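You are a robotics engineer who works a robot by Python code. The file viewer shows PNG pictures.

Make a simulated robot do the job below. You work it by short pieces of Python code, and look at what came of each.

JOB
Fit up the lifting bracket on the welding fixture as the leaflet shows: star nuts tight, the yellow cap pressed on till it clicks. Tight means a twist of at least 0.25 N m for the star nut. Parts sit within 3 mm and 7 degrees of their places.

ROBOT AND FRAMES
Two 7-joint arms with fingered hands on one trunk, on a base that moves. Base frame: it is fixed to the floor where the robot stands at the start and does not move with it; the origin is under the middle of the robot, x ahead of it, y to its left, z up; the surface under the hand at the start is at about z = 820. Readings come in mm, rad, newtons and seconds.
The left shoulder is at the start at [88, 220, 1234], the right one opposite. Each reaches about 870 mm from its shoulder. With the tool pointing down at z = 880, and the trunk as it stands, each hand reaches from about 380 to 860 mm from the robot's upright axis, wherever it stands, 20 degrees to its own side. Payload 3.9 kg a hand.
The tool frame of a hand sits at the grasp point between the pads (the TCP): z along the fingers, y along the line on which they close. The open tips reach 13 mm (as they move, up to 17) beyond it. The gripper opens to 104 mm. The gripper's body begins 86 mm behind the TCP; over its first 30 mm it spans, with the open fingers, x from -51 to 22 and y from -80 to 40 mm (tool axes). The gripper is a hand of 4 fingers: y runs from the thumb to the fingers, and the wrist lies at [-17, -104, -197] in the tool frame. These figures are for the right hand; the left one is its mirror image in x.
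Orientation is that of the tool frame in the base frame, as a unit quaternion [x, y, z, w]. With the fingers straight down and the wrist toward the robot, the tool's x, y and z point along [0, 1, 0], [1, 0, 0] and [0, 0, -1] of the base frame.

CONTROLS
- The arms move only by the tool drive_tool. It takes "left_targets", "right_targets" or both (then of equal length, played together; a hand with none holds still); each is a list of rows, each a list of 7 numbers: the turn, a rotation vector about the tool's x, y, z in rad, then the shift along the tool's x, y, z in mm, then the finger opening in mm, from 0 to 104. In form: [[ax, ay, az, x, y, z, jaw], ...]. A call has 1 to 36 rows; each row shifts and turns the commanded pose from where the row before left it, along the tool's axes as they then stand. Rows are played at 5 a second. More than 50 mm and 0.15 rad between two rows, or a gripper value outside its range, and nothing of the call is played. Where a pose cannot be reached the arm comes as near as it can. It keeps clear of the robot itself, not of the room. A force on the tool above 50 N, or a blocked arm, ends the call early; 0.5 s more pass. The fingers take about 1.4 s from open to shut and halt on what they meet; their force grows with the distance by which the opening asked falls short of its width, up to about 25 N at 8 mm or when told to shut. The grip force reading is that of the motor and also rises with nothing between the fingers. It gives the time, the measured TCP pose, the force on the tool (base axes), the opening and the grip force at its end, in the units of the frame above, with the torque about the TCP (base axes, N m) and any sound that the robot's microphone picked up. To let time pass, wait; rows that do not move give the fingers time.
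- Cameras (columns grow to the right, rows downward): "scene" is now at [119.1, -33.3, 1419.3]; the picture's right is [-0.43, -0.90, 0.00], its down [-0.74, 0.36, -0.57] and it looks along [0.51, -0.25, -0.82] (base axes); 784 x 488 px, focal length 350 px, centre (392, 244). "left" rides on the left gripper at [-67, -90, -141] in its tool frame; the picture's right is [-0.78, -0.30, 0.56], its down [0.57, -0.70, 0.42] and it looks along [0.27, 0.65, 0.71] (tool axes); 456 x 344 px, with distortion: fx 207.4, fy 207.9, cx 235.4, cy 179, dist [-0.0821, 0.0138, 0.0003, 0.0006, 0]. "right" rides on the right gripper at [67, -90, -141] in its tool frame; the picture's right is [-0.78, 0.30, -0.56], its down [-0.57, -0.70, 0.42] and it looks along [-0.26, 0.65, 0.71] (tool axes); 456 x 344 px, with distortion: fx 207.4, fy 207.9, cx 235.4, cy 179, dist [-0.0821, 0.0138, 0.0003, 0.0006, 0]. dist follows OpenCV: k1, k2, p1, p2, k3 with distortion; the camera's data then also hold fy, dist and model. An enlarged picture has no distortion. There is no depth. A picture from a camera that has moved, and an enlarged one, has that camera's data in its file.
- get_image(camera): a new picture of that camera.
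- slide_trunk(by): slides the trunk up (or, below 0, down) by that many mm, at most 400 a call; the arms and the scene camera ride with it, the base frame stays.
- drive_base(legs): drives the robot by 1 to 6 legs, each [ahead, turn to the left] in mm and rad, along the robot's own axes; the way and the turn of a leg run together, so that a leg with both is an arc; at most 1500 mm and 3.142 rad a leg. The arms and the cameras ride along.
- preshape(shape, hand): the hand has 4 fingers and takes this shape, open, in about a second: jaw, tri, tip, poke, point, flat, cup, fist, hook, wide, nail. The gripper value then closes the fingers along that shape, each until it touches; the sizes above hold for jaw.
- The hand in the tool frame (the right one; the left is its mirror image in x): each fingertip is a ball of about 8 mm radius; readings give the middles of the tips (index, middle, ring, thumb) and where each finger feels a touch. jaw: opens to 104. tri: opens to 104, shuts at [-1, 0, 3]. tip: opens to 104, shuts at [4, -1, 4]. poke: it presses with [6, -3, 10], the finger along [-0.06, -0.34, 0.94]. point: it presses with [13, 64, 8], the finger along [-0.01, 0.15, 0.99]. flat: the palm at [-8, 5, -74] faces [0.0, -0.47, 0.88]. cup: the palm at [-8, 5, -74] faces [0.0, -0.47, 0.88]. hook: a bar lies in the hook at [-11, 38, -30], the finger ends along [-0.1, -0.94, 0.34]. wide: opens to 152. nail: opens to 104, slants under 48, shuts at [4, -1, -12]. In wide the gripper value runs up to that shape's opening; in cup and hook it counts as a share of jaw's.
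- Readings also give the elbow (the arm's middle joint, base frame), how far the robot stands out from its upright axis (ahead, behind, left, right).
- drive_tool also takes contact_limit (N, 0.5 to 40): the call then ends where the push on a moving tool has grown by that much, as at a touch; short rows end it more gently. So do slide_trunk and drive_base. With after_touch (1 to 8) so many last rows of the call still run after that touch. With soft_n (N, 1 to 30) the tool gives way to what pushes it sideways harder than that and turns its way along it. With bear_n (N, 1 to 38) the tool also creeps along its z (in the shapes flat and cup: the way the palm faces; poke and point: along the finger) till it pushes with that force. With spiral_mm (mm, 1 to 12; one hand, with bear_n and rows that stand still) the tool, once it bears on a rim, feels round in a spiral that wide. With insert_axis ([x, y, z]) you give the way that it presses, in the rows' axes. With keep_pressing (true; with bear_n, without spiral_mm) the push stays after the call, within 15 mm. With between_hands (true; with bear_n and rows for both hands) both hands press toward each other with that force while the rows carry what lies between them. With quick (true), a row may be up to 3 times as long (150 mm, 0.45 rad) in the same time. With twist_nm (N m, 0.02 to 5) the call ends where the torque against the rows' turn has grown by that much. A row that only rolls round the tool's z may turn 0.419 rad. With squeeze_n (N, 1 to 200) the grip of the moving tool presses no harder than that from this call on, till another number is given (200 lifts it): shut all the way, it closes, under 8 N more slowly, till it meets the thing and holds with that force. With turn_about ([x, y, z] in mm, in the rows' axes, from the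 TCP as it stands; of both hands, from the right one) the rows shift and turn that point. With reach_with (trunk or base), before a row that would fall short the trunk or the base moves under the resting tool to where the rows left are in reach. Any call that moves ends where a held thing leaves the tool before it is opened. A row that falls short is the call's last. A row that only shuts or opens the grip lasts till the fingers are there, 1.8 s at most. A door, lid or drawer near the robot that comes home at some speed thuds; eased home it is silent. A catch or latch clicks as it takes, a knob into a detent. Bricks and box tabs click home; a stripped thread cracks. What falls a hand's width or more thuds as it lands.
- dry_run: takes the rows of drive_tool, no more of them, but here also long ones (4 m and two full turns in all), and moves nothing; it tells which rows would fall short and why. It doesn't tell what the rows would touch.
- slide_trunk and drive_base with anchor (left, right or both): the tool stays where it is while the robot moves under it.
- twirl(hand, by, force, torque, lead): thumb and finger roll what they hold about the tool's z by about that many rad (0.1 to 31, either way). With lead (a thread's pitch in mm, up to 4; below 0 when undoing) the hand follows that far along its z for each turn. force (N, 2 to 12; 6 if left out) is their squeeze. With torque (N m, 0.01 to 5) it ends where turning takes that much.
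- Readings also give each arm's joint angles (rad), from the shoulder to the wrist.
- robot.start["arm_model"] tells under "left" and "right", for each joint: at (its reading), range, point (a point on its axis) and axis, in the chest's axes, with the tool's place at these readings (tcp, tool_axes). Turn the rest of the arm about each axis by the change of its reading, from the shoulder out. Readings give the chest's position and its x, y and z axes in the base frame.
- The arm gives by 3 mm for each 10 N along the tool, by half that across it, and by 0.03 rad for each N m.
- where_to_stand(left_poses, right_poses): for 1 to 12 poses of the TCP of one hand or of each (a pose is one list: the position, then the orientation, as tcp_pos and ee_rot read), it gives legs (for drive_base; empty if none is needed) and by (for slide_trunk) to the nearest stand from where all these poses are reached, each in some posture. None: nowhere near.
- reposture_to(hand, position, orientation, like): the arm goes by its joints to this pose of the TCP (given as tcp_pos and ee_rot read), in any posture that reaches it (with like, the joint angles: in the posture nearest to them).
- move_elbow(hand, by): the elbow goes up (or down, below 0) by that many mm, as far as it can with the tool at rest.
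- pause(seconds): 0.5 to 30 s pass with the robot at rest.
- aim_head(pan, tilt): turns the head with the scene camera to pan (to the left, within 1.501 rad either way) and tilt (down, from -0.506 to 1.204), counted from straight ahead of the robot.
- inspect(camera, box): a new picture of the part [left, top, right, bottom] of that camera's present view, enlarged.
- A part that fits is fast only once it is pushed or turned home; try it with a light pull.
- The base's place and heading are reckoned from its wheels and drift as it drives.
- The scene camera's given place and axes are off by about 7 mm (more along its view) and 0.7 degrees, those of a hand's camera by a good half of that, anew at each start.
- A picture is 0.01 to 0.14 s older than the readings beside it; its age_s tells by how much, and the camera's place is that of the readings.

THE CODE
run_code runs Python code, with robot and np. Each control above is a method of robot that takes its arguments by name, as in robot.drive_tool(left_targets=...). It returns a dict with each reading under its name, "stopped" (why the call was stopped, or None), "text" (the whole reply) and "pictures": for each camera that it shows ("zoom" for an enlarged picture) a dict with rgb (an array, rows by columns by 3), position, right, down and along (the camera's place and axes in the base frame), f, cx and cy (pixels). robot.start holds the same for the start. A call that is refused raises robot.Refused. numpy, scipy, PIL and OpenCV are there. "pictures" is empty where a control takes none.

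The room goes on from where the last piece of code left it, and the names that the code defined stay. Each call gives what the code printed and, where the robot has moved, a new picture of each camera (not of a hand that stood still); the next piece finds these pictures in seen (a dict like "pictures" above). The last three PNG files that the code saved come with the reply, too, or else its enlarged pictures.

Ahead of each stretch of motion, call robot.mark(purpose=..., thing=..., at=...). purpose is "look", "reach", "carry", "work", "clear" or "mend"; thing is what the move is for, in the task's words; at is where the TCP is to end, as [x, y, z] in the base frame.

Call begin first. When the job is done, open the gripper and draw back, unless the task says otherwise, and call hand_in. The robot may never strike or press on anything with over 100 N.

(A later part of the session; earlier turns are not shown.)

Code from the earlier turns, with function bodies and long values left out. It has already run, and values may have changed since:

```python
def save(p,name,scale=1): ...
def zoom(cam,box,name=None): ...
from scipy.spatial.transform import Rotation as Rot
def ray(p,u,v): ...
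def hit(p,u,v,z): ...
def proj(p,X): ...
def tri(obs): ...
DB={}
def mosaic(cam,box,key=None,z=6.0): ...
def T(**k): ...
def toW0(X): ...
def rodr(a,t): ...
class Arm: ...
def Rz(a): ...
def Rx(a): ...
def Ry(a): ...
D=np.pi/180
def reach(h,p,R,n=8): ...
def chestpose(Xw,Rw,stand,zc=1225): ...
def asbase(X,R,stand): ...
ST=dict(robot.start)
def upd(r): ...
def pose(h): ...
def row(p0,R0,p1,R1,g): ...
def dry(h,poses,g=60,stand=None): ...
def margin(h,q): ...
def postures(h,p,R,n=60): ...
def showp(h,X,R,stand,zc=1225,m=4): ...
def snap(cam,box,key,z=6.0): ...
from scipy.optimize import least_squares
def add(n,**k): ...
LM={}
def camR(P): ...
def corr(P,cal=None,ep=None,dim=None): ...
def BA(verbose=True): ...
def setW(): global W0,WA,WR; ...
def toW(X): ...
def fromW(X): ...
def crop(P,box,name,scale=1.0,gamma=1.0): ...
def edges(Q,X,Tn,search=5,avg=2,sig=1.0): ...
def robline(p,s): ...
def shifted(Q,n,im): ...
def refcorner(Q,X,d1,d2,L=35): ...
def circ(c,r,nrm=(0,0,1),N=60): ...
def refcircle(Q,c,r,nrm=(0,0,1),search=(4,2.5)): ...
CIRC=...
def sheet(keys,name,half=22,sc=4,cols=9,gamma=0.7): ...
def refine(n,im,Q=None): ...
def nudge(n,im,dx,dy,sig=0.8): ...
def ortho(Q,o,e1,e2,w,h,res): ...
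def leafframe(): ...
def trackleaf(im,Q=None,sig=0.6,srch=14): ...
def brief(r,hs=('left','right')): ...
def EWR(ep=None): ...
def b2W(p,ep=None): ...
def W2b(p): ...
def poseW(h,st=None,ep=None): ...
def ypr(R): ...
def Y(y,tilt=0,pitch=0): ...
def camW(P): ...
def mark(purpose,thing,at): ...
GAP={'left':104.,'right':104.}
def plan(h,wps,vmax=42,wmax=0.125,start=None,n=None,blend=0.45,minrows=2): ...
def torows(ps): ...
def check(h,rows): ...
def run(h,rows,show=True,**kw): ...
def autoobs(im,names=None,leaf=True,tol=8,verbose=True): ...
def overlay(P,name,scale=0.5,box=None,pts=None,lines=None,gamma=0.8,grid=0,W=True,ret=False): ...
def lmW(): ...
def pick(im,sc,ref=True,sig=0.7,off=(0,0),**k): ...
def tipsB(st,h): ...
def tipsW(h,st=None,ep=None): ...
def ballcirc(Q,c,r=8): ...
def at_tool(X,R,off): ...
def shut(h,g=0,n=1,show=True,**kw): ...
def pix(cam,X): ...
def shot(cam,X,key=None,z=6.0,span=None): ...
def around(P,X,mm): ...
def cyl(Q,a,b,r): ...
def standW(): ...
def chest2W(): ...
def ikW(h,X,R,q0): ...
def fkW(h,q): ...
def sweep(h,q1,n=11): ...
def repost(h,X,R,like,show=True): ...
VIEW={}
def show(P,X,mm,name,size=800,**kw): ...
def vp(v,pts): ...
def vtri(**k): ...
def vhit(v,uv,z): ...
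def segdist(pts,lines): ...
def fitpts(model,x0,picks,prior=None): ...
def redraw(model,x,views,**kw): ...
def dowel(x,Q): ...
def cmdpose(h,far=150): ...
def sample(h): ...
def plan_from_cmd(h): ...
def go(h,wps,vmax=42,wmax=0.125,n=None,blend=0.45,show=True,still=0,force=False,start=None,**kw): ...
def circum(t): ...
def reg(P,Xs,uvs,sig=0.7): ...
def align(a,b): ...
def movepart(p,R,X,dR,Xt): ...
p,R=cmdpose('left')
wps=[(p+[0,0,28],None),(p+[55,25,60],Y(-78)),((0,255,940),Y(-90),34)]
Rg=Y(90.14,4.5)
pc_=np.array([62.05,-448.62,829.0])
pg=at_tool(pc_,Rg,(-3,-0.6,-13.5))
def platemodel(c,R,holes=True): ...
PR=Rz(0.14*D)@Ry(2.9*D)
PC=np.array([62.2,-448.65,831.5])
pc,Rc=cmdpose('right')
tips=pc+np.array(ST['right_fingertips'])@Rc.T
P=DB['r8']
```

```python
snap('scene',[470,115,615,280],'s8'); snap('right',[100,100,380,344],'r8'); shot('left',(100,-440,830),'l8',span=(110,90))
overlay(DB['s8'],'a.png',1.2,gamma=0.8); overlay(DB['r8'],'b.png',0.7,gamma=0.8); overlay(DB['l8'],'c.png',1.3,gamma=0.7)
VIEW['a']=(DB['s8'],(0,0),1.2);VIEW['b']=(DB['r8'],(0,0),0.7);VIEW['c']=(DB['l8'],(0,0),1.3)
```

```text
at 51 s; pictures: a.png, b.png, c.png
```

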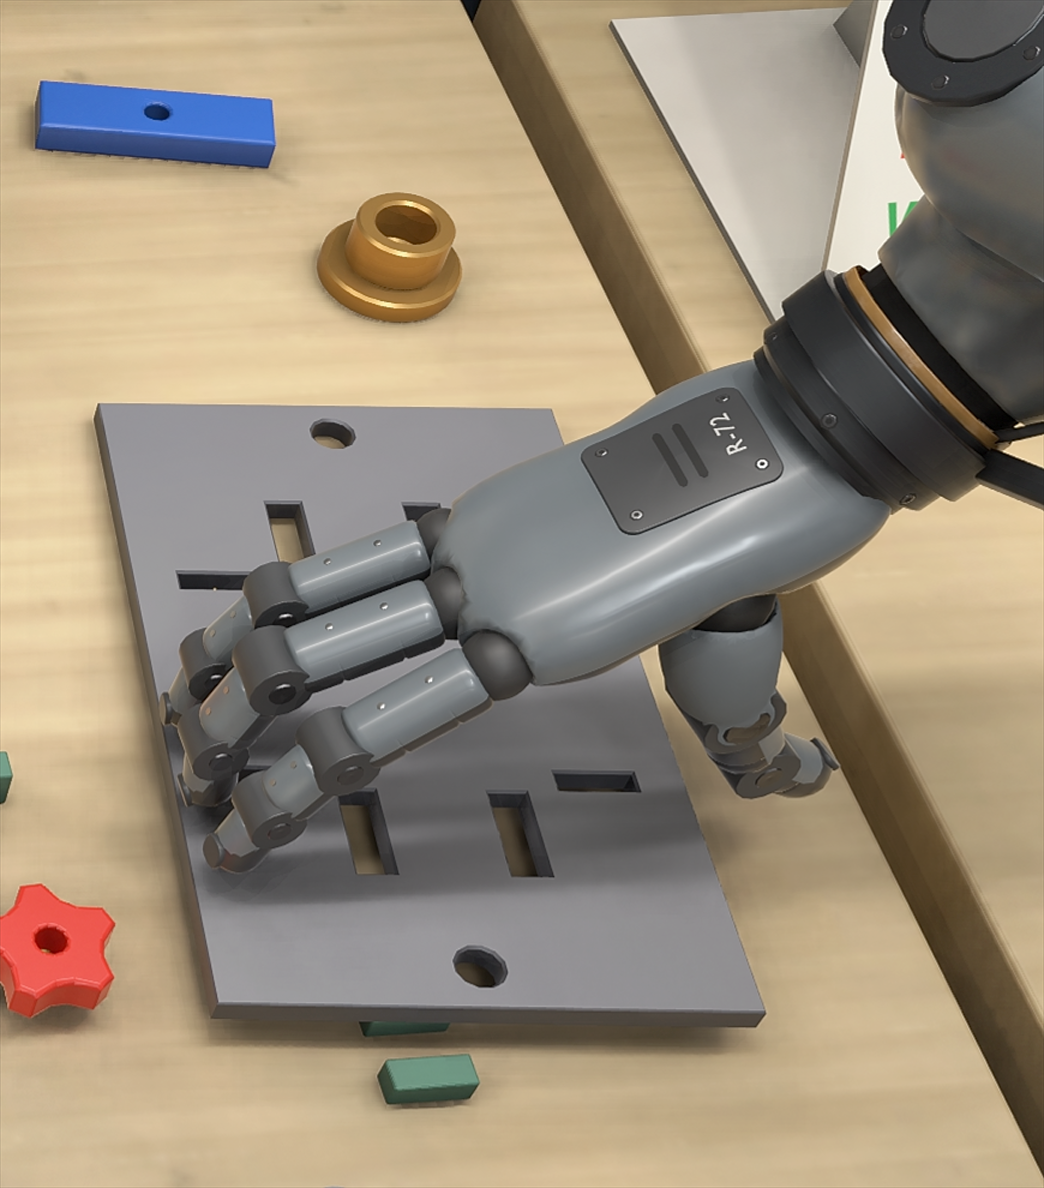

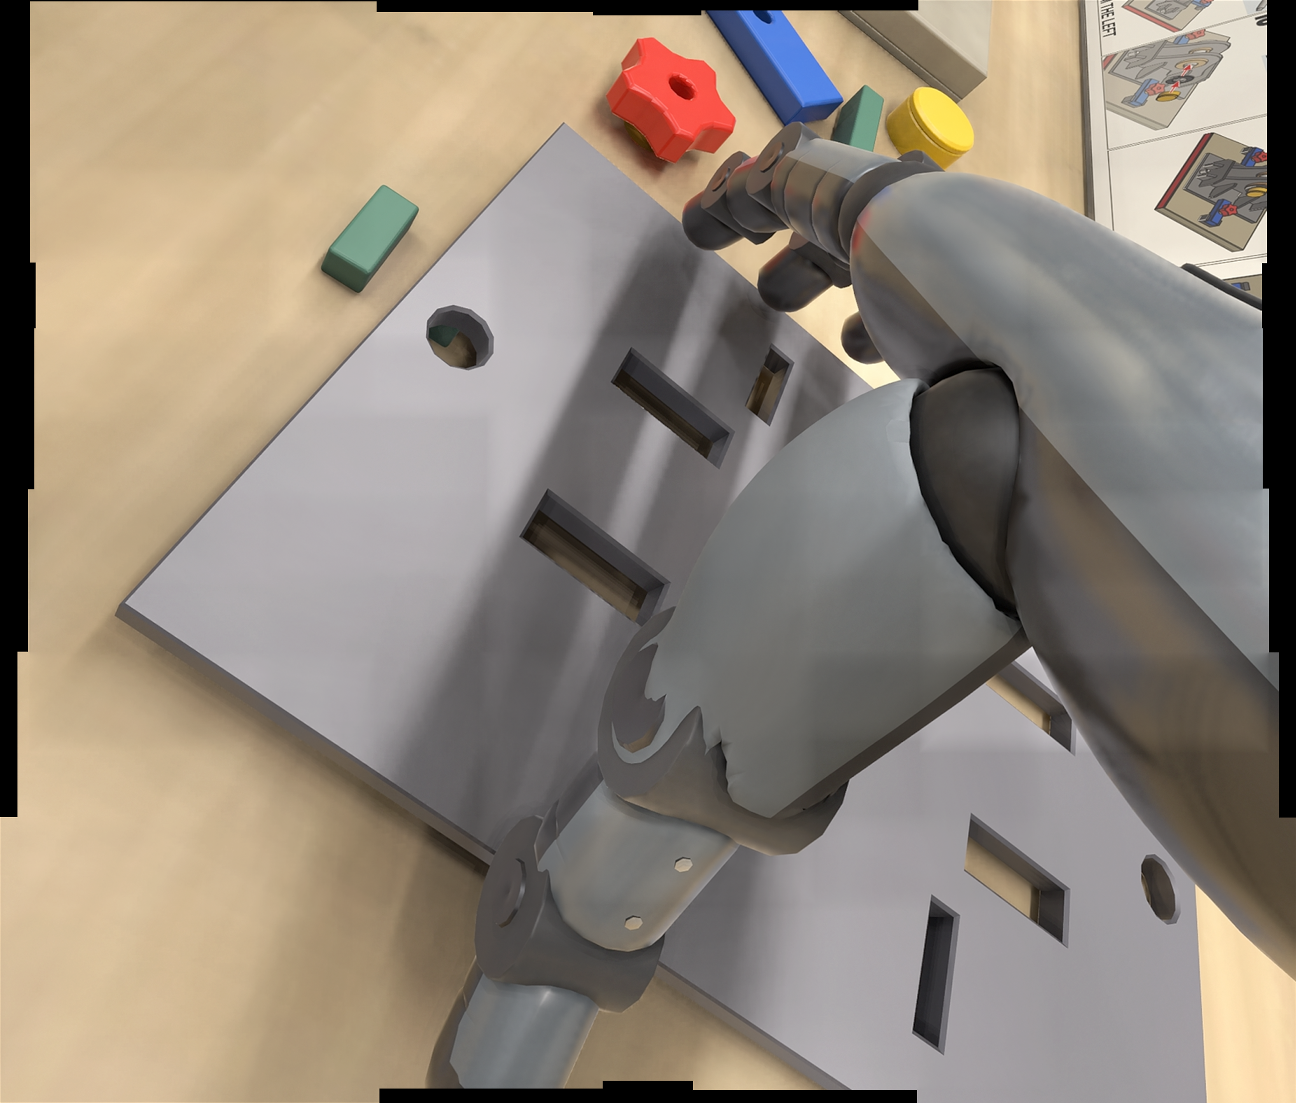

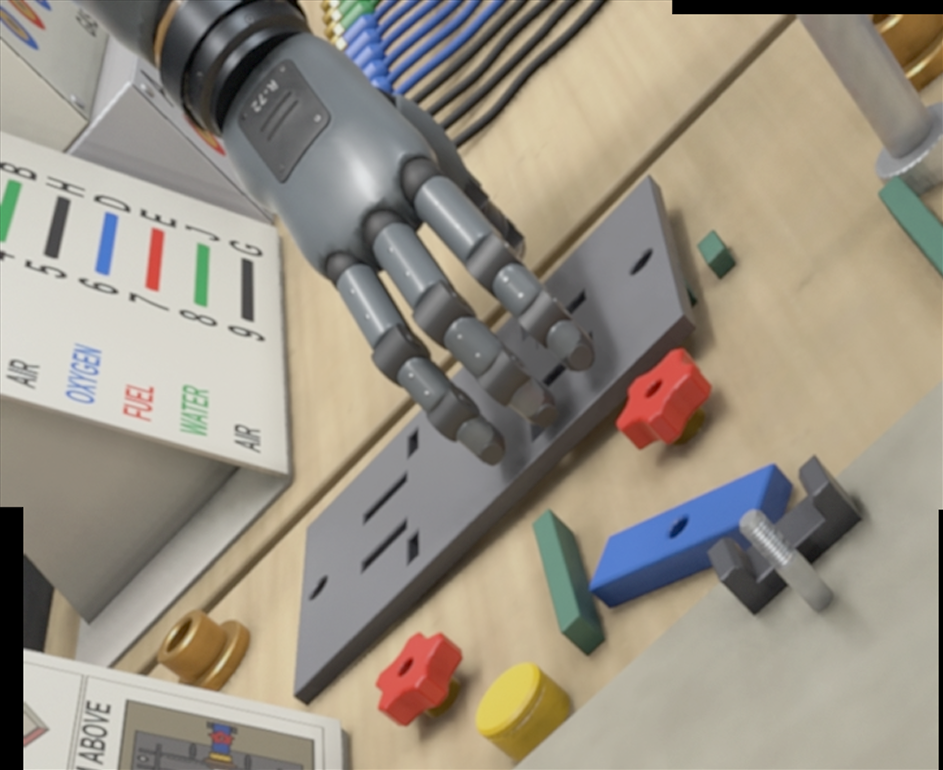

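```python
def vreg(v,**k):
    Xs=[];uv=[]
    for n,q in k.items():
        P,q=vp(v,q); q=q[0]; X=toW(LM[n])
        if n in CIRC:
            Q=dict(camW(P)); dd=q-proj(Q,X); Q['cx']+=dd[0];Q['cy']+=dd[1]
            try:
                c,r_,e=refcircle(Q,X,CIRC[n])
                if abs(r_-CIRC[n])<0.35 and np.linalg.norm(c-q)<4: q=c
                else: print(n,'manual')
            except Exception: print(n,'manual')
        Xs.append(X);uv.append(q)
    d=reg(P,Xs,uv); print(v,'dim',d,'res',np.linalg.norm(proj(camW(P),np.array(Xs))-uv,axis=1))
vreg('a',nut1=(51,939),clamp2=(158,111)); vreg('b',nut1=(682,86)); vreg('c',nut1=(654,388),nut2=(406,667),clamp1=(679,526),studR=(749,519))
def fitrigid(pts,x0,extra=None):
    """pts: list of (view,uv,local xyz or fn(x))"""
    data=[(camW(vp(v,uv)[0]),vp(v,uv)[1][0],L) for v,uv,L in pts]
    def f(x):
        R=Rot.from_rotvec(x[3:6]).as_matrix()
        o=[proj(Q,x[:3]+R@np.array(L(x) if callable(L) else L,float))-q for Q,q,L in data]
        if extra: o.append(np.atleast_1d(extra(x)))
        return np.concatenate(o)
    so=least_squares(f,np.array(x0,float),loss='soft_l1'); print('res',np.linalg.norm(so.fun[:2*len(data)].reshape(-1,2),axis=1).round(1)); return so.x
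cn=lambda a,b:(lambda x:[a*x[6],b*x[7],0])
pts=[('a',(100,404),cn(1,1)),('a',(552,409),cn(1,-1)),('a',(764,1011),cn(-1,-1)),('a',(217,1002),cn(-1,1)),('a',(332,434),(107.85,0,0)),('a',(480,966),(-107.85,0,0)),
('b',(564,123),cn(-1,1)),('b',(124,602),cn(-1,-1)),('b',(460,337),(-107.85,0,0)),('b',(1161,889),(107.85,0,0)),
('c',(295,693),cn(1,1)),('c',(309,526),cn(1,-1)),('c',(650,177),cn(-1,-1)),('c',(685,316),cn(-1,1)),('c',(319,587),(107.85,0,0)),('c',(642,261),(-107.85,0,0))]
x=fitrigid(pts,[110,-430,832,0,0.05,-0.05,121.5,74.6]); print(x,Rot.from_rotvec(x[3:6]).as_euler('ZYX',degrees=True))
PC=x[:3].copy(); PR=Rot.from_rotvec(x[3:6]).as_matrix()
for v in 'ab': P,b,sc=VIEW[v]; overlay(P,v+'.png',sc,lines=platemodel(PC,PR))
```

```text
a dim [-0.   -0.11  0.11 -0.08  0.1   0.36] res [0.17 0.18]
b dim [ 0.45 -1.02 -0.21  0.86  0.48  0.1 ] res [0.14]
nut1 manual
nut2 manual
clamp1 manual
c dim [-0.38 -0.49 -0.14  0.78 -0.95  0.22] res [0.11 0.54 1.09 0.44]
res [0.8 0.5 0.5 0.6 0.7 1.2 1.3 0.2 0.6 1.2 1.6 1.7 2.8 2.9 0.5 0.2]
[ 113.96 -438.88  829.86    0.      0.04   -0.1   121.28   74.46] [-5.67  2.16 -0.04]
at 51 s; pictures: a.png, b.png
```

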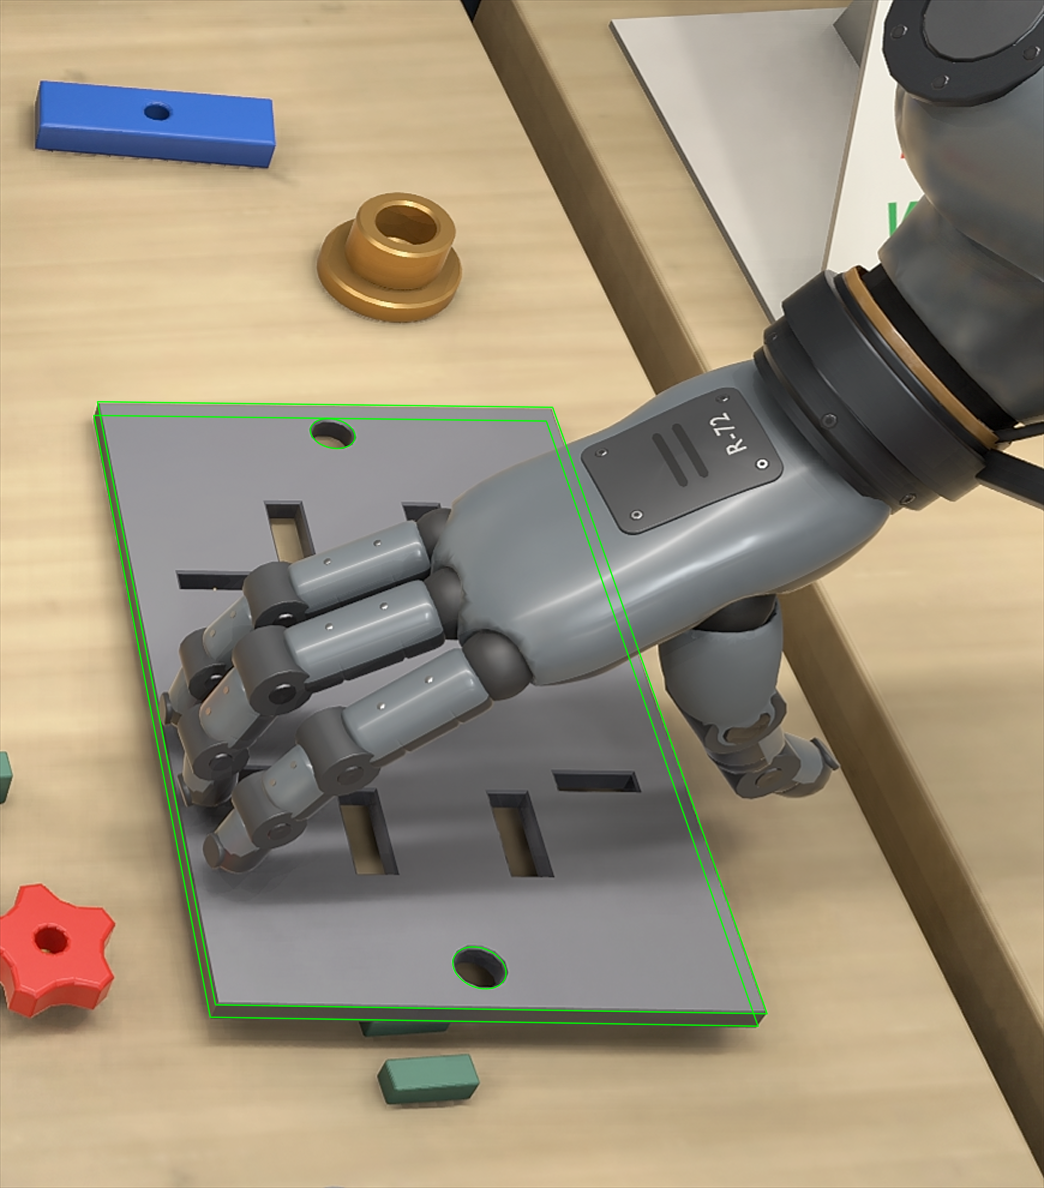

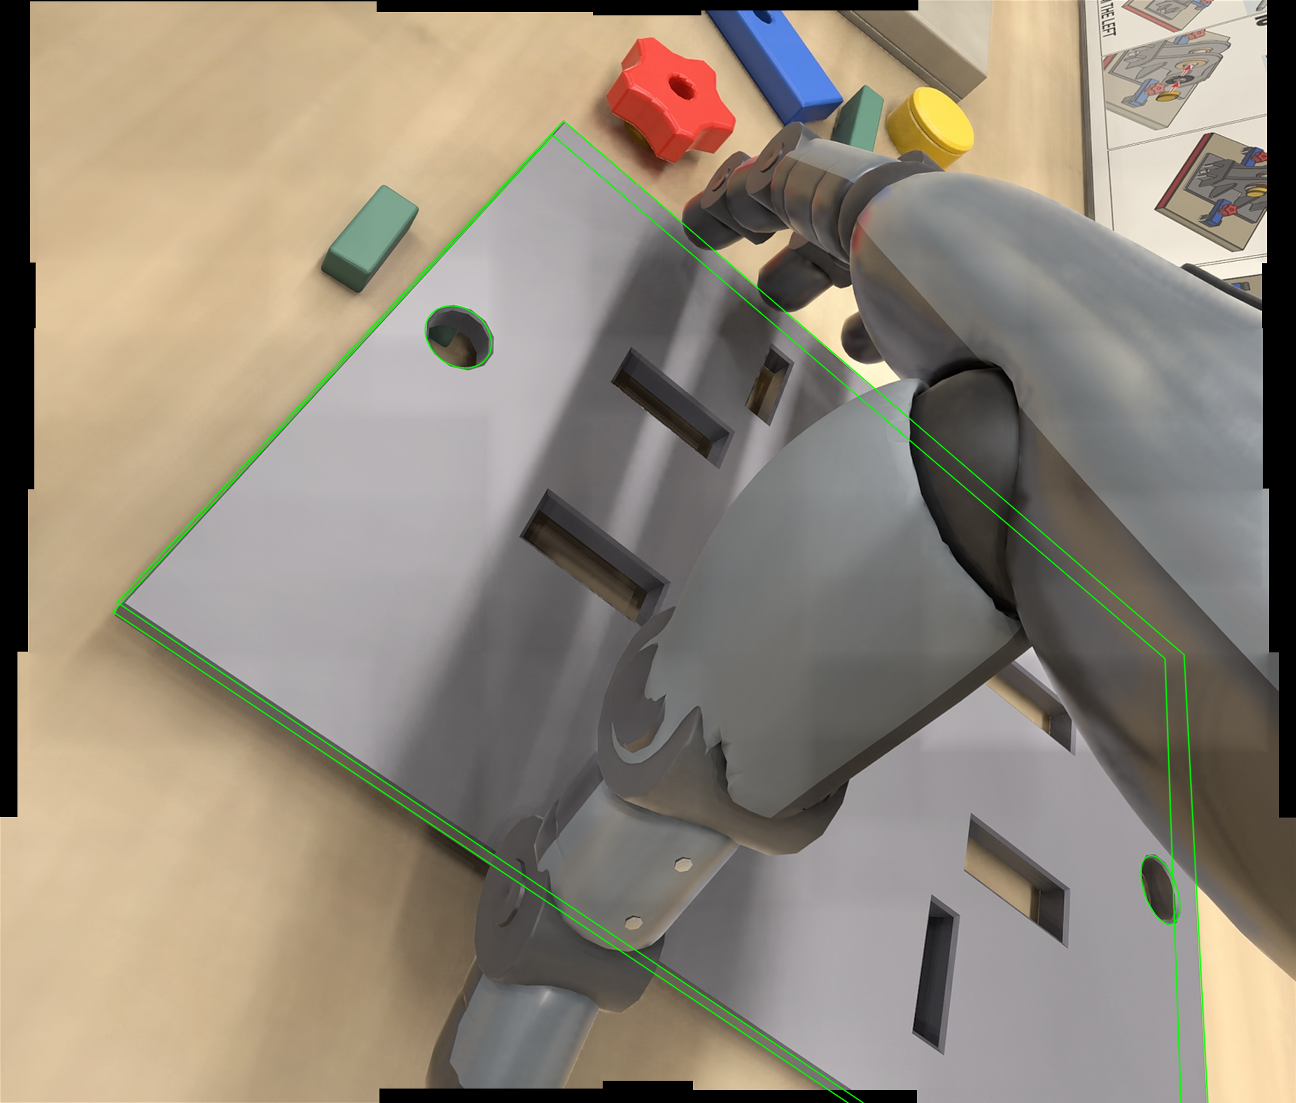

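```python
pc,Rc=cmdpose('right')
for n,(a,b) in dict(thumbDIP=((771,777),(508,890)),thumbMCP=((745,738),(632,705)),idxDIP=((281,829),(719,182)),idxPIP=((351,772),(772,155))).items():
    X,res=vtri(a=a,b=b); print(n,Rc.T@(X-pc),res)
print(ST['right_fingertips'])
show(DB['s8'],pc+Rc@[0,-75,-25],40,'d.png',gamma=0.6)
```

```text
thumbDIP [ 12.37 -67.79 -22.62] [0.04 0.04]
thumbMCP [ 17.02 -48.75 -46.15] [0.73 0.73]
idxDIP [ 22.93  75.47 -26.17] [0.42 0.42]
idxPIP [ 23.43  62.29 -48.49] [0.43 0.43]
[[14.4, 83.0, -13.5], [-11.2, 83.9, -12.8], [-37.1, 83.1, -16.5], [0.1, -84.4, -14.2]]
at 51 s; pictures: scene, d.png
```

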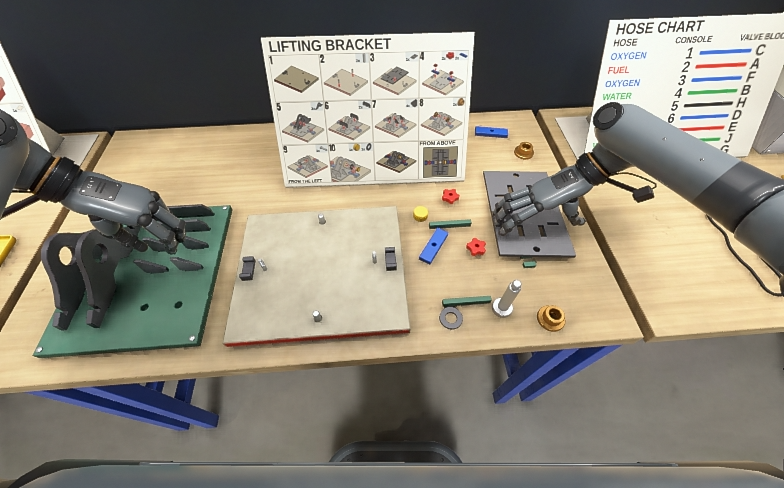

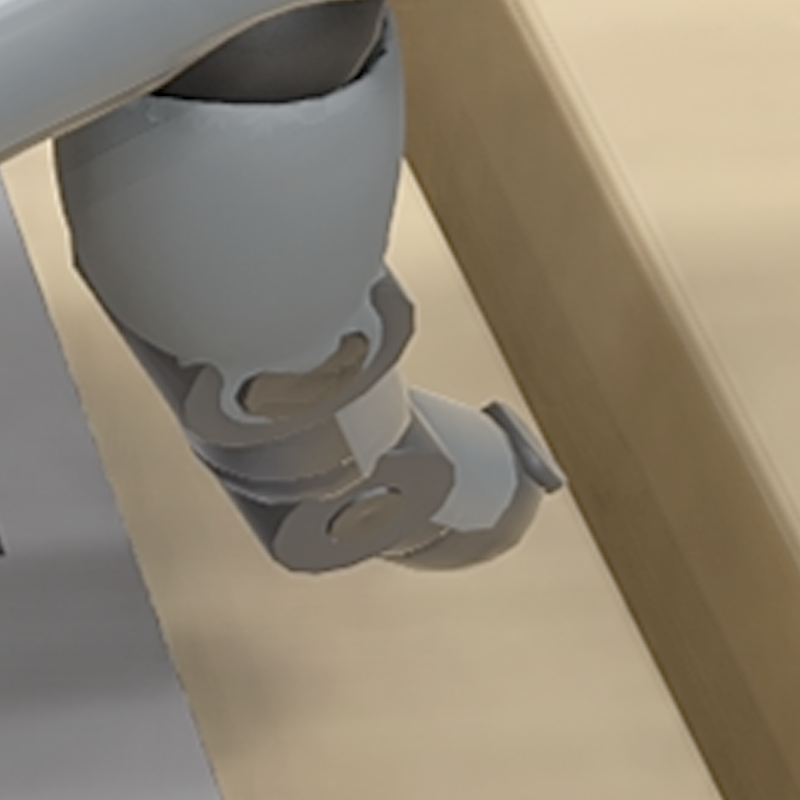

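```python
mark('reach','base plate',(122,-351,831))
r=upd(robot.preshape(shape='tip',hand='left')); GAP['left']=104.; brief(r,('left',))
p,R=cmdpose('left')
P=shot('scene',p+[0,20,40],'s9',span=(150,110)); P2=shot('right',p+[0,0,40],'r9')
show(P,p+[0,10,40],90,'a.png',gamma=0.6,lines=[ballcirc(camW(P),c) for c in tipsW('left')])
show(P2,p+[0,0,40],90,'b.png',gamma=0.6,lines=[ballcirc(camW(P2),c) for c in tipsW('left')])
```

```text
t 51.7 stopped: None
left W [  1.27 255.4  939.6 ] yaw/tilt [-90.12  -0.25   0.07] F [-0.25 -0.2  -0.2 ] T [ 0.01 -0.03  0.03] gap 93.4 grip 0.0
   tips [[-11.5, 53.2, 3.4], [10.8, -4.0, -41.8], [30.2, -7.1, -54.6], [0.4, -59.3, 0.8]] q [0.079, 0.979, 0.192, 1.78, 1.665, -1.751, -1.22]
at 58 s; pictures: scene, left, a.png, b.png
```

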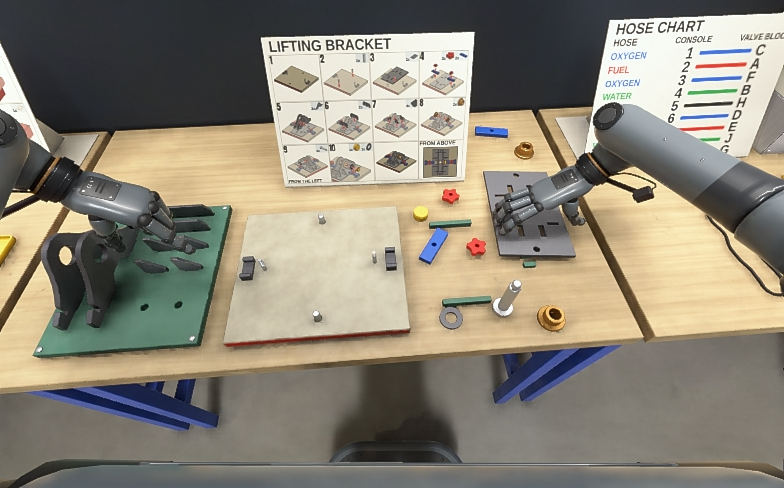

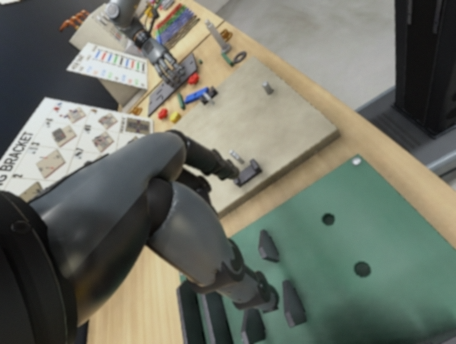

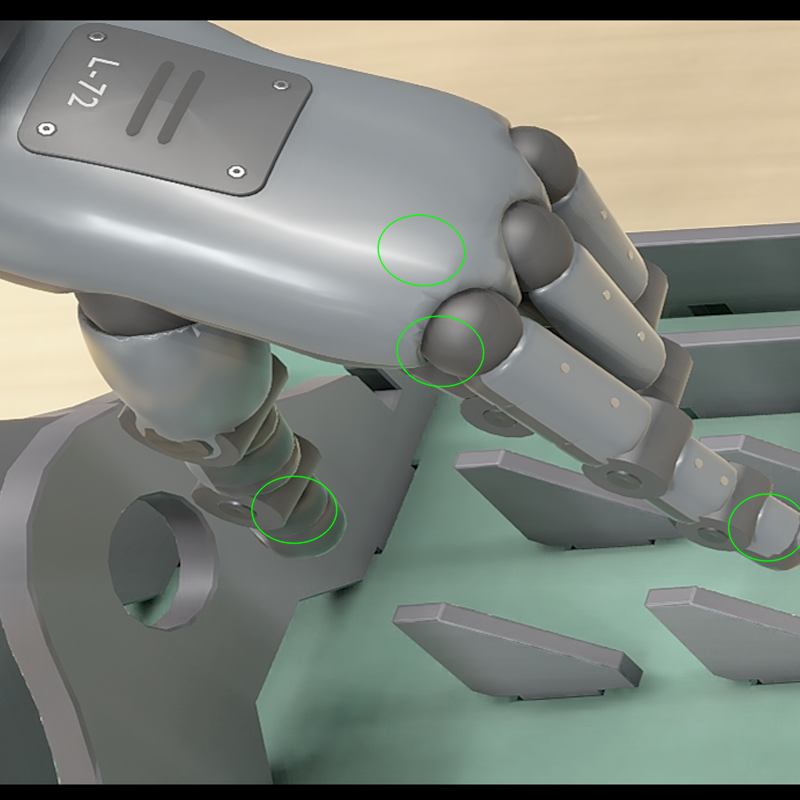

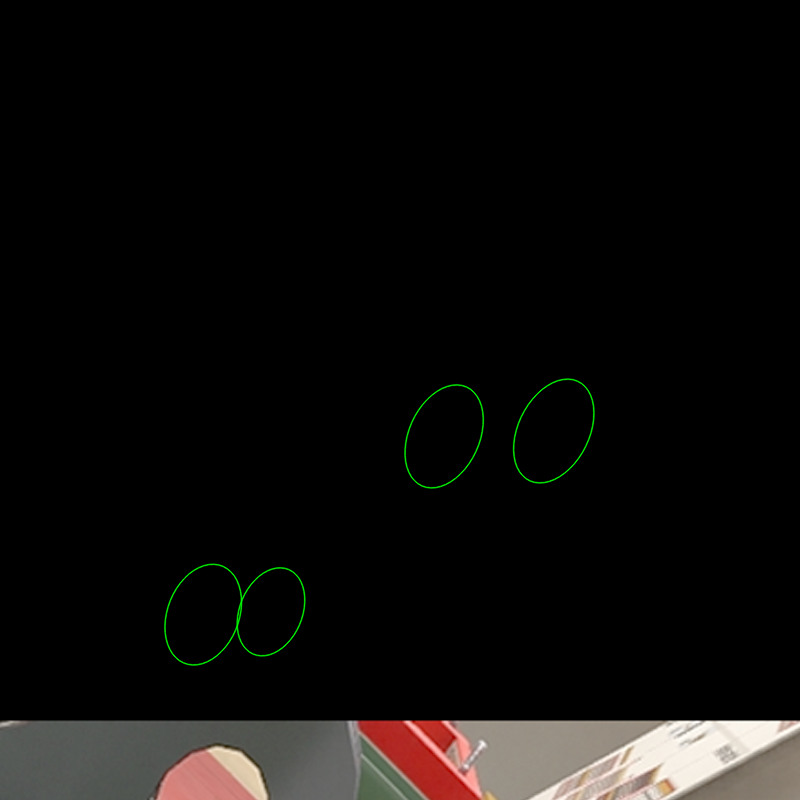

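```python
def edgepose(h,tips,PC,PR,out,z,tilt=18,du=0):
    s=1 if h=='left' else -1
    ti,tt=np.array(tips[0],float),np.array(tips[3],float); e=PR[:,0]*[1,1,0]; e/=np.linalg.norm(e); n=np.cross([0,0,1],e)
    f=lambda a:(lambda d:[d@n,d[2]])(Y(a[0],-s*tilt,a[1])@(ti-tt))
    a=least_squares(f,[0,0]).x; R=Y(a[0],-s*tilt,a[1])
    m=PC+du*e+s*(75+8+out)*n; m[2]=z
    return m-R@(ti+tt)/2,R
tl=[[-10.5,42,3.7],0,0,[0,-43,2]]; tr=[[10.5,42,3.7],0,0,[0,-43,2]]
pL,RL=edgepose('left',tl,PC,PR,8,860); pR,RR_=edgepose('right',tr,PC,PR,14,890)
print(pL,ypr(RL),pR,ypr(RR_))
def rows2(wl,wr,vmax=42,wmax=0.125,n=None,blend=0.45):
    sl,sr=cmdpose('left'),cmdpose('right')
    if n is None: n=max(len(plan('left',wl,vmax,wmax,start=sl)),len(plan('right',wr,vmax,wmax,start=sr)))-1
    return torows(plan('left',wl,vmax,wmax,n=n,start=sl,blend=blend)),torows(plan('right',wr,vmax,wmax,n=n,start=sr,blend=blend))
def check2(a,b): t=robot.dry_run(left_targets=a,right_targets=b)['text']; return t.startswith('every row is in reach'),t
def run2(a,b,show=True,**kw):
    for i in range(0,len(a),36):
        r=upd(robot.drive_tool(left_targets=a[i:i+36],right_targets=b[i:i+36],**kw)); GAP['left']=a[i:i+36][-1][6]; GAP['right']=b[i:i+36][-1][6]
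        if r['stopped']: break
    if show: brief(r)
    return r
def go2(wl,wr,vmax=42,wmax=0.125,n=None,show=True,still=0,blend=0.45,force=False,**kw):
    a,b=rows2(wl,wr,vmax,wmax,n,blend); a+=[[0]*6+[a[-1][6]]]*still; b+=[[0]*6+[b[-1][6]]]*still
    ok,t=check2(a,b)
    if not ok and not force: raise RuntimeError('NOT MOVED: '+t)
    return run2(a,b,show,**kw)
p,R=cmdpose('right')
wl=[((50,0,965),Y(-40,-8),80),(pL+[0,25,75],RL,70),(pL+[0,0,30],None)]; wr=[(p+[0,-10,55],None),(pR,RR_,110)]
a,b=rows2(wl,wr); print(len(a),check2(a,b)[1])
# the whole carry, coarse
pL2,RL2=edgepose('left',tl,PC,PR,0,828.4); pR2,RR2=edgepose('right',tr,PC,PR,0,828.4)
def rigid(p,R,C0,R0,C1,R1): dR=R1@R0.T; return np.array(C1,float)+dR@(p-C0),dR@R
seq=[((60,-420,900),np.eye(3)),((40,-150,900),np.eye(3)),((0,0,900),np.eye(3)),((0,0,846),np.eye(3))]
sl,sr=cmdpose('left'),cmdpose('right')
A=torows([(*sl,70),(np.array([50,0,965.]),Y(-40,-8),70),(pL+[0,25,75],RL,70),(pL2,RL2,70)]+[(*rigid(pL2,RL2,PC,PR,c,r_),70) for c,r_ in seq])
B=torows([(*sr,70),(p+[0,-10,55],R,70),(pR,RR_,70),(pR2,RR2,70)]+[(*rigid(pR2,RR2,PC,PR,c,r_),70) for c,r_ in seq])
print(check2(A,B)[1])
```

```text
[ 123.32 -342.44  861.08] [  1.74 -18.     1.15] [ 103.6  -541.25  891.08] [-13.07  18.     1.15]
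19 every row is in reach
left fingertips at the last pose, as now bent (base frame): [[526.0, -621.0, 888.0], [481.0, -566.0, 929.0], [486.0, -546.0, 932.0], [420.0, -571.0, 890.0]]
right fingertips at the last pose, as now bent (base frame): [[463.0, -808.0, 908.0], [450.0, -829.0, 899.0], [435.0, -850.0, 895.0], [315.0, -728.0, 906.0]]
every row is in reach
left fingertips at the last pose, as now bent (base frame): [[566.0, -169.0, 846.0], [515.0, -118.0, 884.0], [517.0, -97.0, 887.0], [456.0, -129.0, 843.0]]
right fingertips at the last pose, as now bent (base frame): [[528.0, -340.0, 864.0], [518.0, -362.0, 855.0], [505.0, -385.0, 851.0], [374.0, -275.0, 856.0]]
at 72 s; pictures: scene
```

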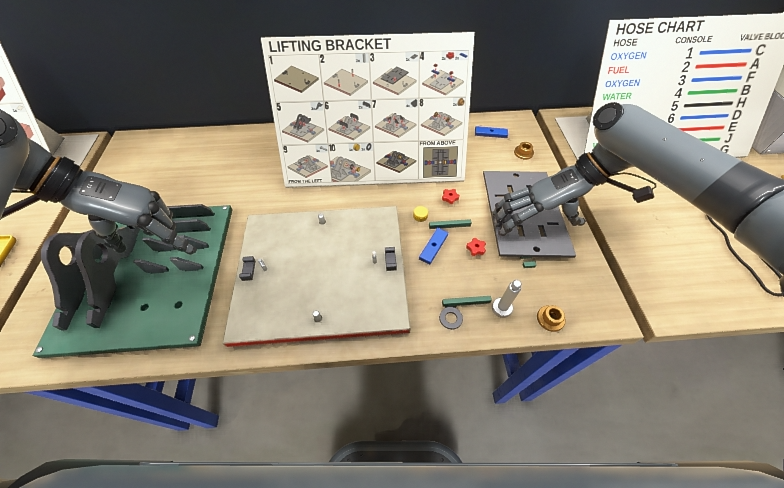

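```python
mark('reach','base plate',pR2)
r=run2(a,b,show=False); print(r['stopped'],r['time'])
r=upd(robot.preshape(shape='tip',hand='right')); GAP['right']=104.
pLh,RLh=edgepose('left',ST['left_fingertips'],PC,PR,6,848); tr=np.array(ST['left_fingertips'])*[-1,1,1]; pRh,RRh=edgepose('right',tr,PC,PR,6,848)
r=go2([(pLh,RLh,70)],[(pRh,RRh,70)],vmax=20,n=6)
snap('scene',[440,150,615,280],'s10')
P=DB['s10']; overlay(P,'a.png',1.2,lines=platemodel(PC,PR)+[ballcirc(camW(P),c) for h in('left','right') for c in tipsW(h)[[0,3]]],gamma=0.7)
```

```text
None 78.2
t 86.1 stopped: None
left W [ 123.23 -344.24  849.6 ] yaw/tilt [  2.55 -17.84   1.28] F [-0.22  0.02 -0.2 ] T [-0.01 -0.    0.02] gap 72.9 grip 0.0
   tips [[-11.6, 41.8, 5.2], [10.7, -4.0, -45.4], [30.2, -7.1, -54.6], [0.1, -41.9, 3.2]] q [0.908, -0.014, -1.093, 1.077, 0.22, -1.079, 1.543]
right W [ 103.86 -533.54  848.1 ] yaw/tilt [-14.1   17.87   1.18] F [ 0.16 -0.15  0.2 ] T [-0.02  0.02  0.03] gap 69.9 grip 0.0
   tips [[9.9, 39.0, 4.5], [-10.8, -2.7, -47.0], [-30.0, -7.6, -55.3], [-0.4, -39.7, 3.2]] q [0.682, 1.388, -1.176, 1.653, 1.082, -0.396, 0.984]
   >> left joints allow a turn about the tool's z of: [1.047, -0.524]
   >> right joints allow a turn about the tool's z of: [2.269, 0.0]
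at 86 s; pictures: scene, right, left, a.png
```

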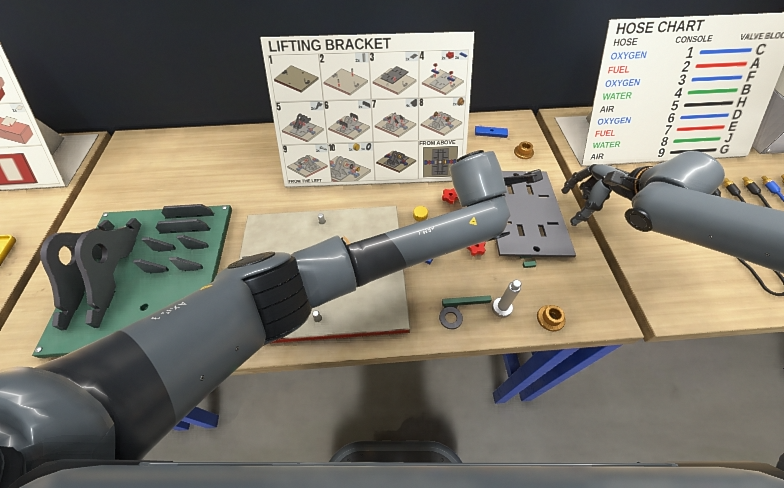

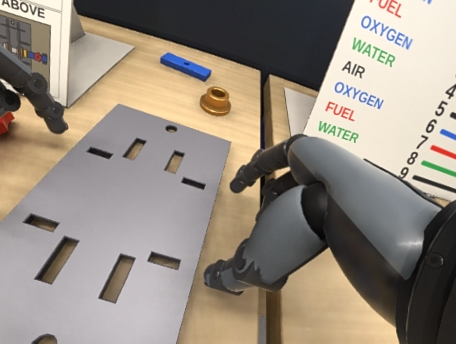

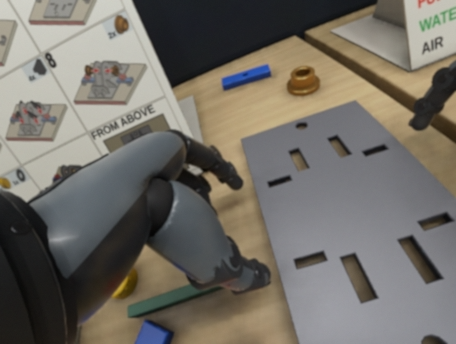

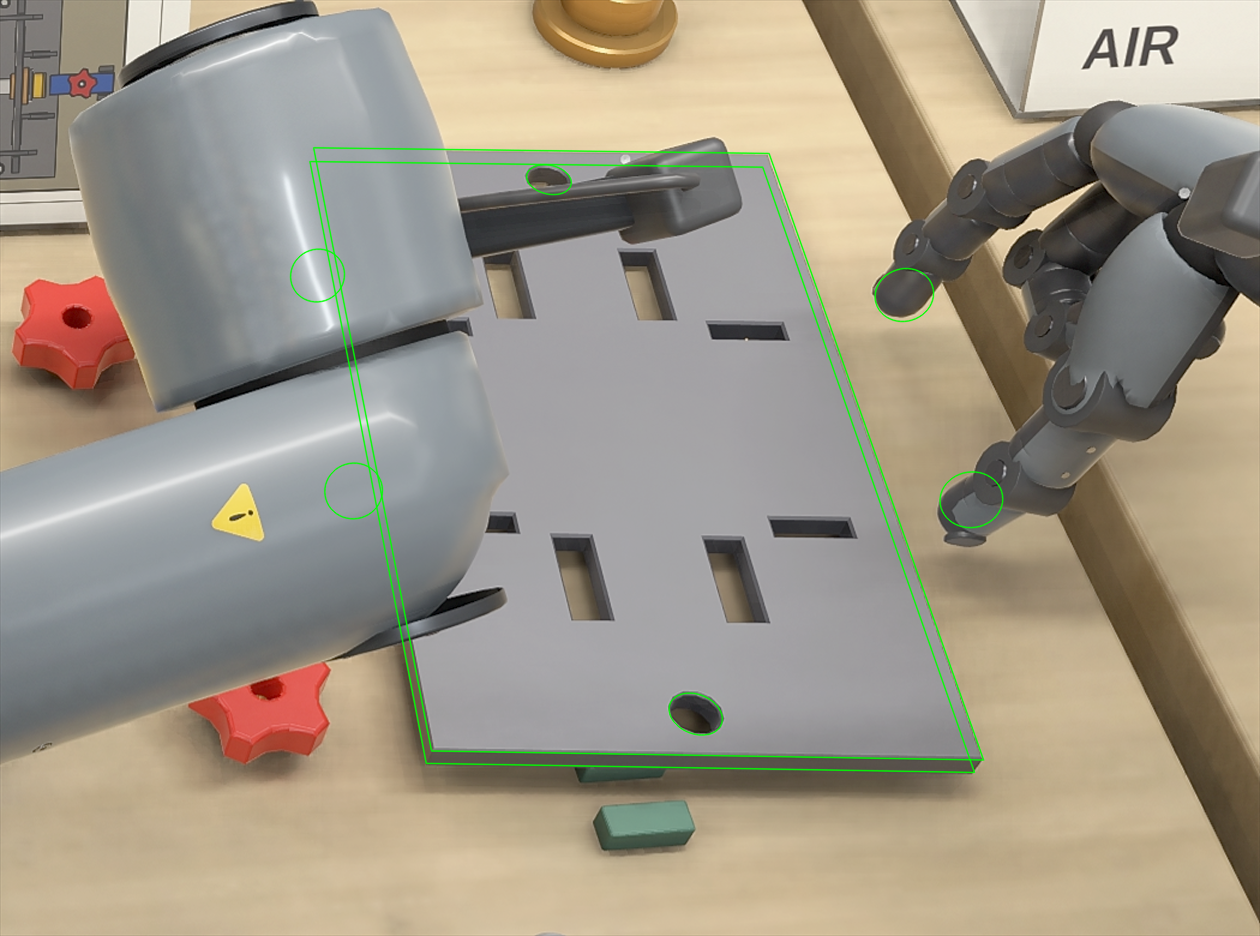

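```python
pL,RL=edgepose('left',ST['left_fingertips'],PC,PR,2.5,833); pR,RR_=edgepose('right',ST['right_fingertips'],PC,PR,2.5,833)
r=go2([(pL,RL)],[(pR,RR_)],vmax=8,show=False)
r=go('right',[(pR-[0,0,8],None)],vmax=1.5,contact_limit=2.0)
r=go('left',[(pL-[0,0,8],None)],vmax=1.5,contact_limit=2.0)
for h in('left','right'):
    pc,Rc=cmdpose(h); print(h,pc,(pc+np.array(ST[h+'_fingertips'])@Rc.T)[[0,3]],tipsW(h)[[0,3]])
for h,nm in(('left','a.png'),('right','b.png')):
    pc,Rc=cmdpose(h); P=shot(h,pc,h[0]+'11',span=(130,190)); show(P,pc,65,nm,lines=platemodel(PC,PR),gamma=0.7)
```

```text
t 88.5 stopped: stopped in row 5 (right hand): the force on the tool changed by as much as was asked; the commanded pose now lies on the row's line, as far along as the tool got
right W [ 105.09 -530.29  831.5 ] yaw/tilt [-13.73  17.79   1.44] F [0.49 0.4  0.4 ] T [0.02 0.02 0.02] gap 68.8 grip 0.1
   tips [[10.9, 42.4, 4.0], [-11.2, -3.4, -45.6], [-30.2, -8.0, -53.7], [0.5, -43.8, 3.5]] q [0.674, 1.344, -1.185, 1.614, 1.066, -0.386, 0.976]
   >> right_touch: [-, -, -, [-6.1, -48.5, 11.3]]
   >> right joints allow a turn about the tool's z of: [2.269, 0.0]
   >> stopped in row 5 (right hand): the force on the tool changed by as much as was asked; the commanded pose now lies on the row's line, as far along as the tool got
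t 90.3 stopped: stopped in row 6 (left hand): the force on the tool changed by as much as was asked; the commanded pose now lies on the row's line, as far along as the tool got
left W [ 124.2  -346.23  831.2 ] yaw/tilt [  2.66 -17.76   1.39] F [-0.24 -1.05  0.3 ] T [-0.01  0.02  0.02] gap 72.9 grip 0.2
   tips [[-11.6, 41.8, 5.2], [10.7, -4.0, -45.4], [30.2, -7.1, -54.6], [0.5, -43.6, 3.2]] q [0.937, -0.017, -1.162, 1.019, 0.255, -1.025, 1.593]
   >> left_touch: [-, -, -, [6.0, -47.8, 12.4]]
   >> left joints allow a turn about the tool's z of: [1.047, -0.349]
   >> stopped in row 6 (left hand): the force on the tool changed by as much as was asked; the commanded pose now lies on the row's line, as far along as the tool got
left [ 122.55 -347.01  832.13] [[ 164.81 -357.87  829.78]
 [  78.95 -349.37  829.93]] [[ 166.42 -357.22  828.82]
 [  80.59 -348.43  829.01]]
right [ 104.37 -529.77  832.16] [[ 148.28 -528.13  830.61]
 [  61.51 -518.78  831.36]] [[ 148.85 -528.91  830.11]
 [  62.1  -519.39  830.75]]
at 90 s; pictures: scene, right, left, a.png, b.png
```

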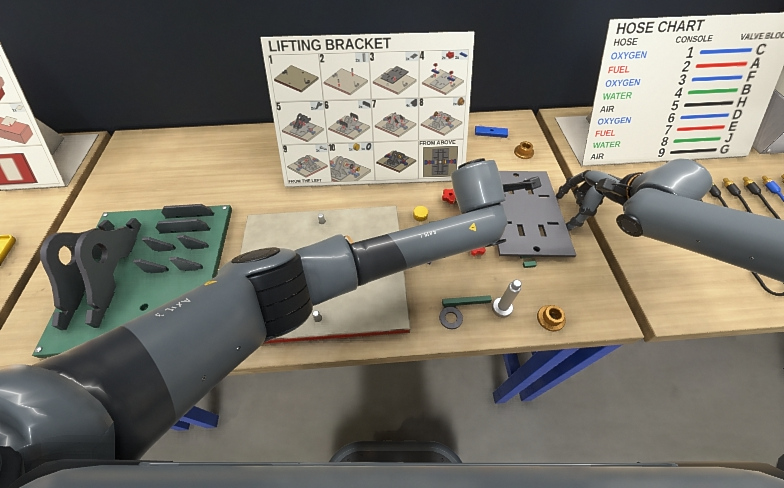

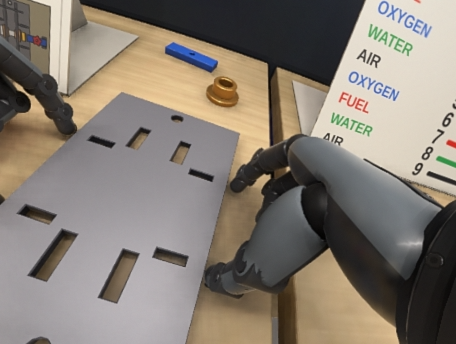

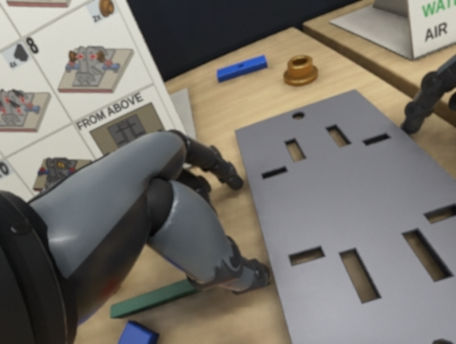

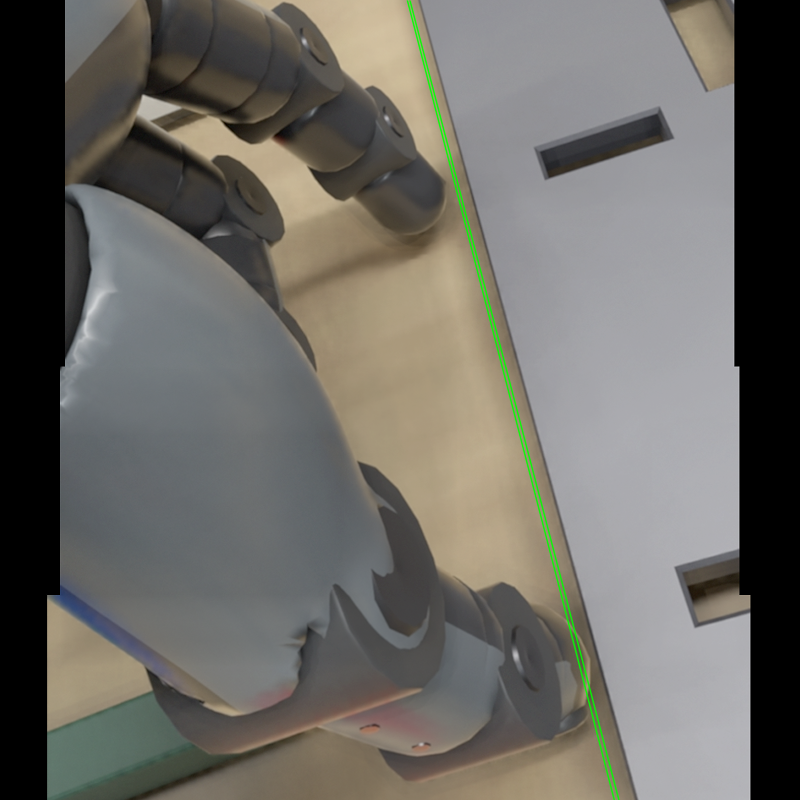

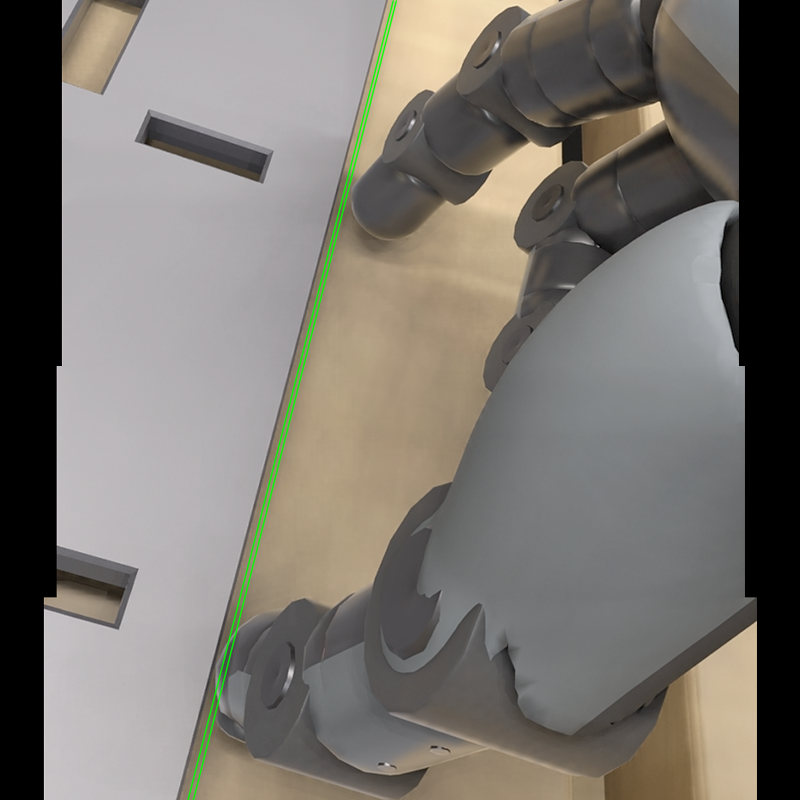

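```python
nW=np.cross([0,0,1],PR[:,0]); nW/=np.linalg.norm(nW)
W_={}
for h,dz,s in(('left',1.7,1),('right',1.2,-1)):
    pc,Rc=cmdpose(h); th=pc+Rc@np.array(ST[h+'_fingertips'][3])
    W_[h]=[movepart(pc,Rc,th,rodr(nW,dz/86.),th-s*2.0*nW)]
mark('work','base plate',W_['right'][0][0])
r=go2(W_['left'],W_['right'],n=2,show=False)
z=[[0]*6+[70.]]*6
r=run2(z,z,bear_n=18,between_hands=True)
```

```text
t 92.9 stopped: None
left W [ 125.84 -353.95  831.2 ] yaw/tilt [  4.35 -16.82   2.69] F [ 2.34 16.71  5.3 ] T [0.15 0.31 0.28] gap 63.9 grip 0.9
   tips [[-9.7, 38.4, 4.3], [12.1, -3.1, -51.4], [30.2, -5.5, -58.4], [2.3, -37.8, 3.6]] q [0.983, -0.061, -1.175, 0.939, 0.305, -1.028, 1.599]
right W [ 105.67 -524.2   831.6 ] yaw/tilt [-15.24  16.78   2.3 ] F [ -2.37 -17.47   1.2 ] T [-0.07  0.07 -0.43] gap 67.9 grip 3.5
   tips [[10.9, 40.9, 4.2], [-11.7, -2.7, -52.4], [-29.7, -5.4, -58.7], [-3.2, -42.3, 2.5]] q [0.67, 1.33, -1.171, 1.623, 1.014, -0.435, 1.033]
   >> left_mean force: [5.64, 11.37, 3.76]
   >> left_touch: [[-14.4, 39.5, 10.6], -, -, [3.9, -39.9, 8.9]]
   >> right_mean force: [-5.69, -12.49, 1.91]
   >> right_touch: [[15.2, 44.2, 10.3], -, -, [-0.6, -43.0, 6.2]]
   >> left joints allow a turn about the tool's z of: [0.873, -0.349]
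   >> right joints allow a turn about the tool's z of: [2.269, -0.175]
at 93 s; pictures: scene, right, left
```

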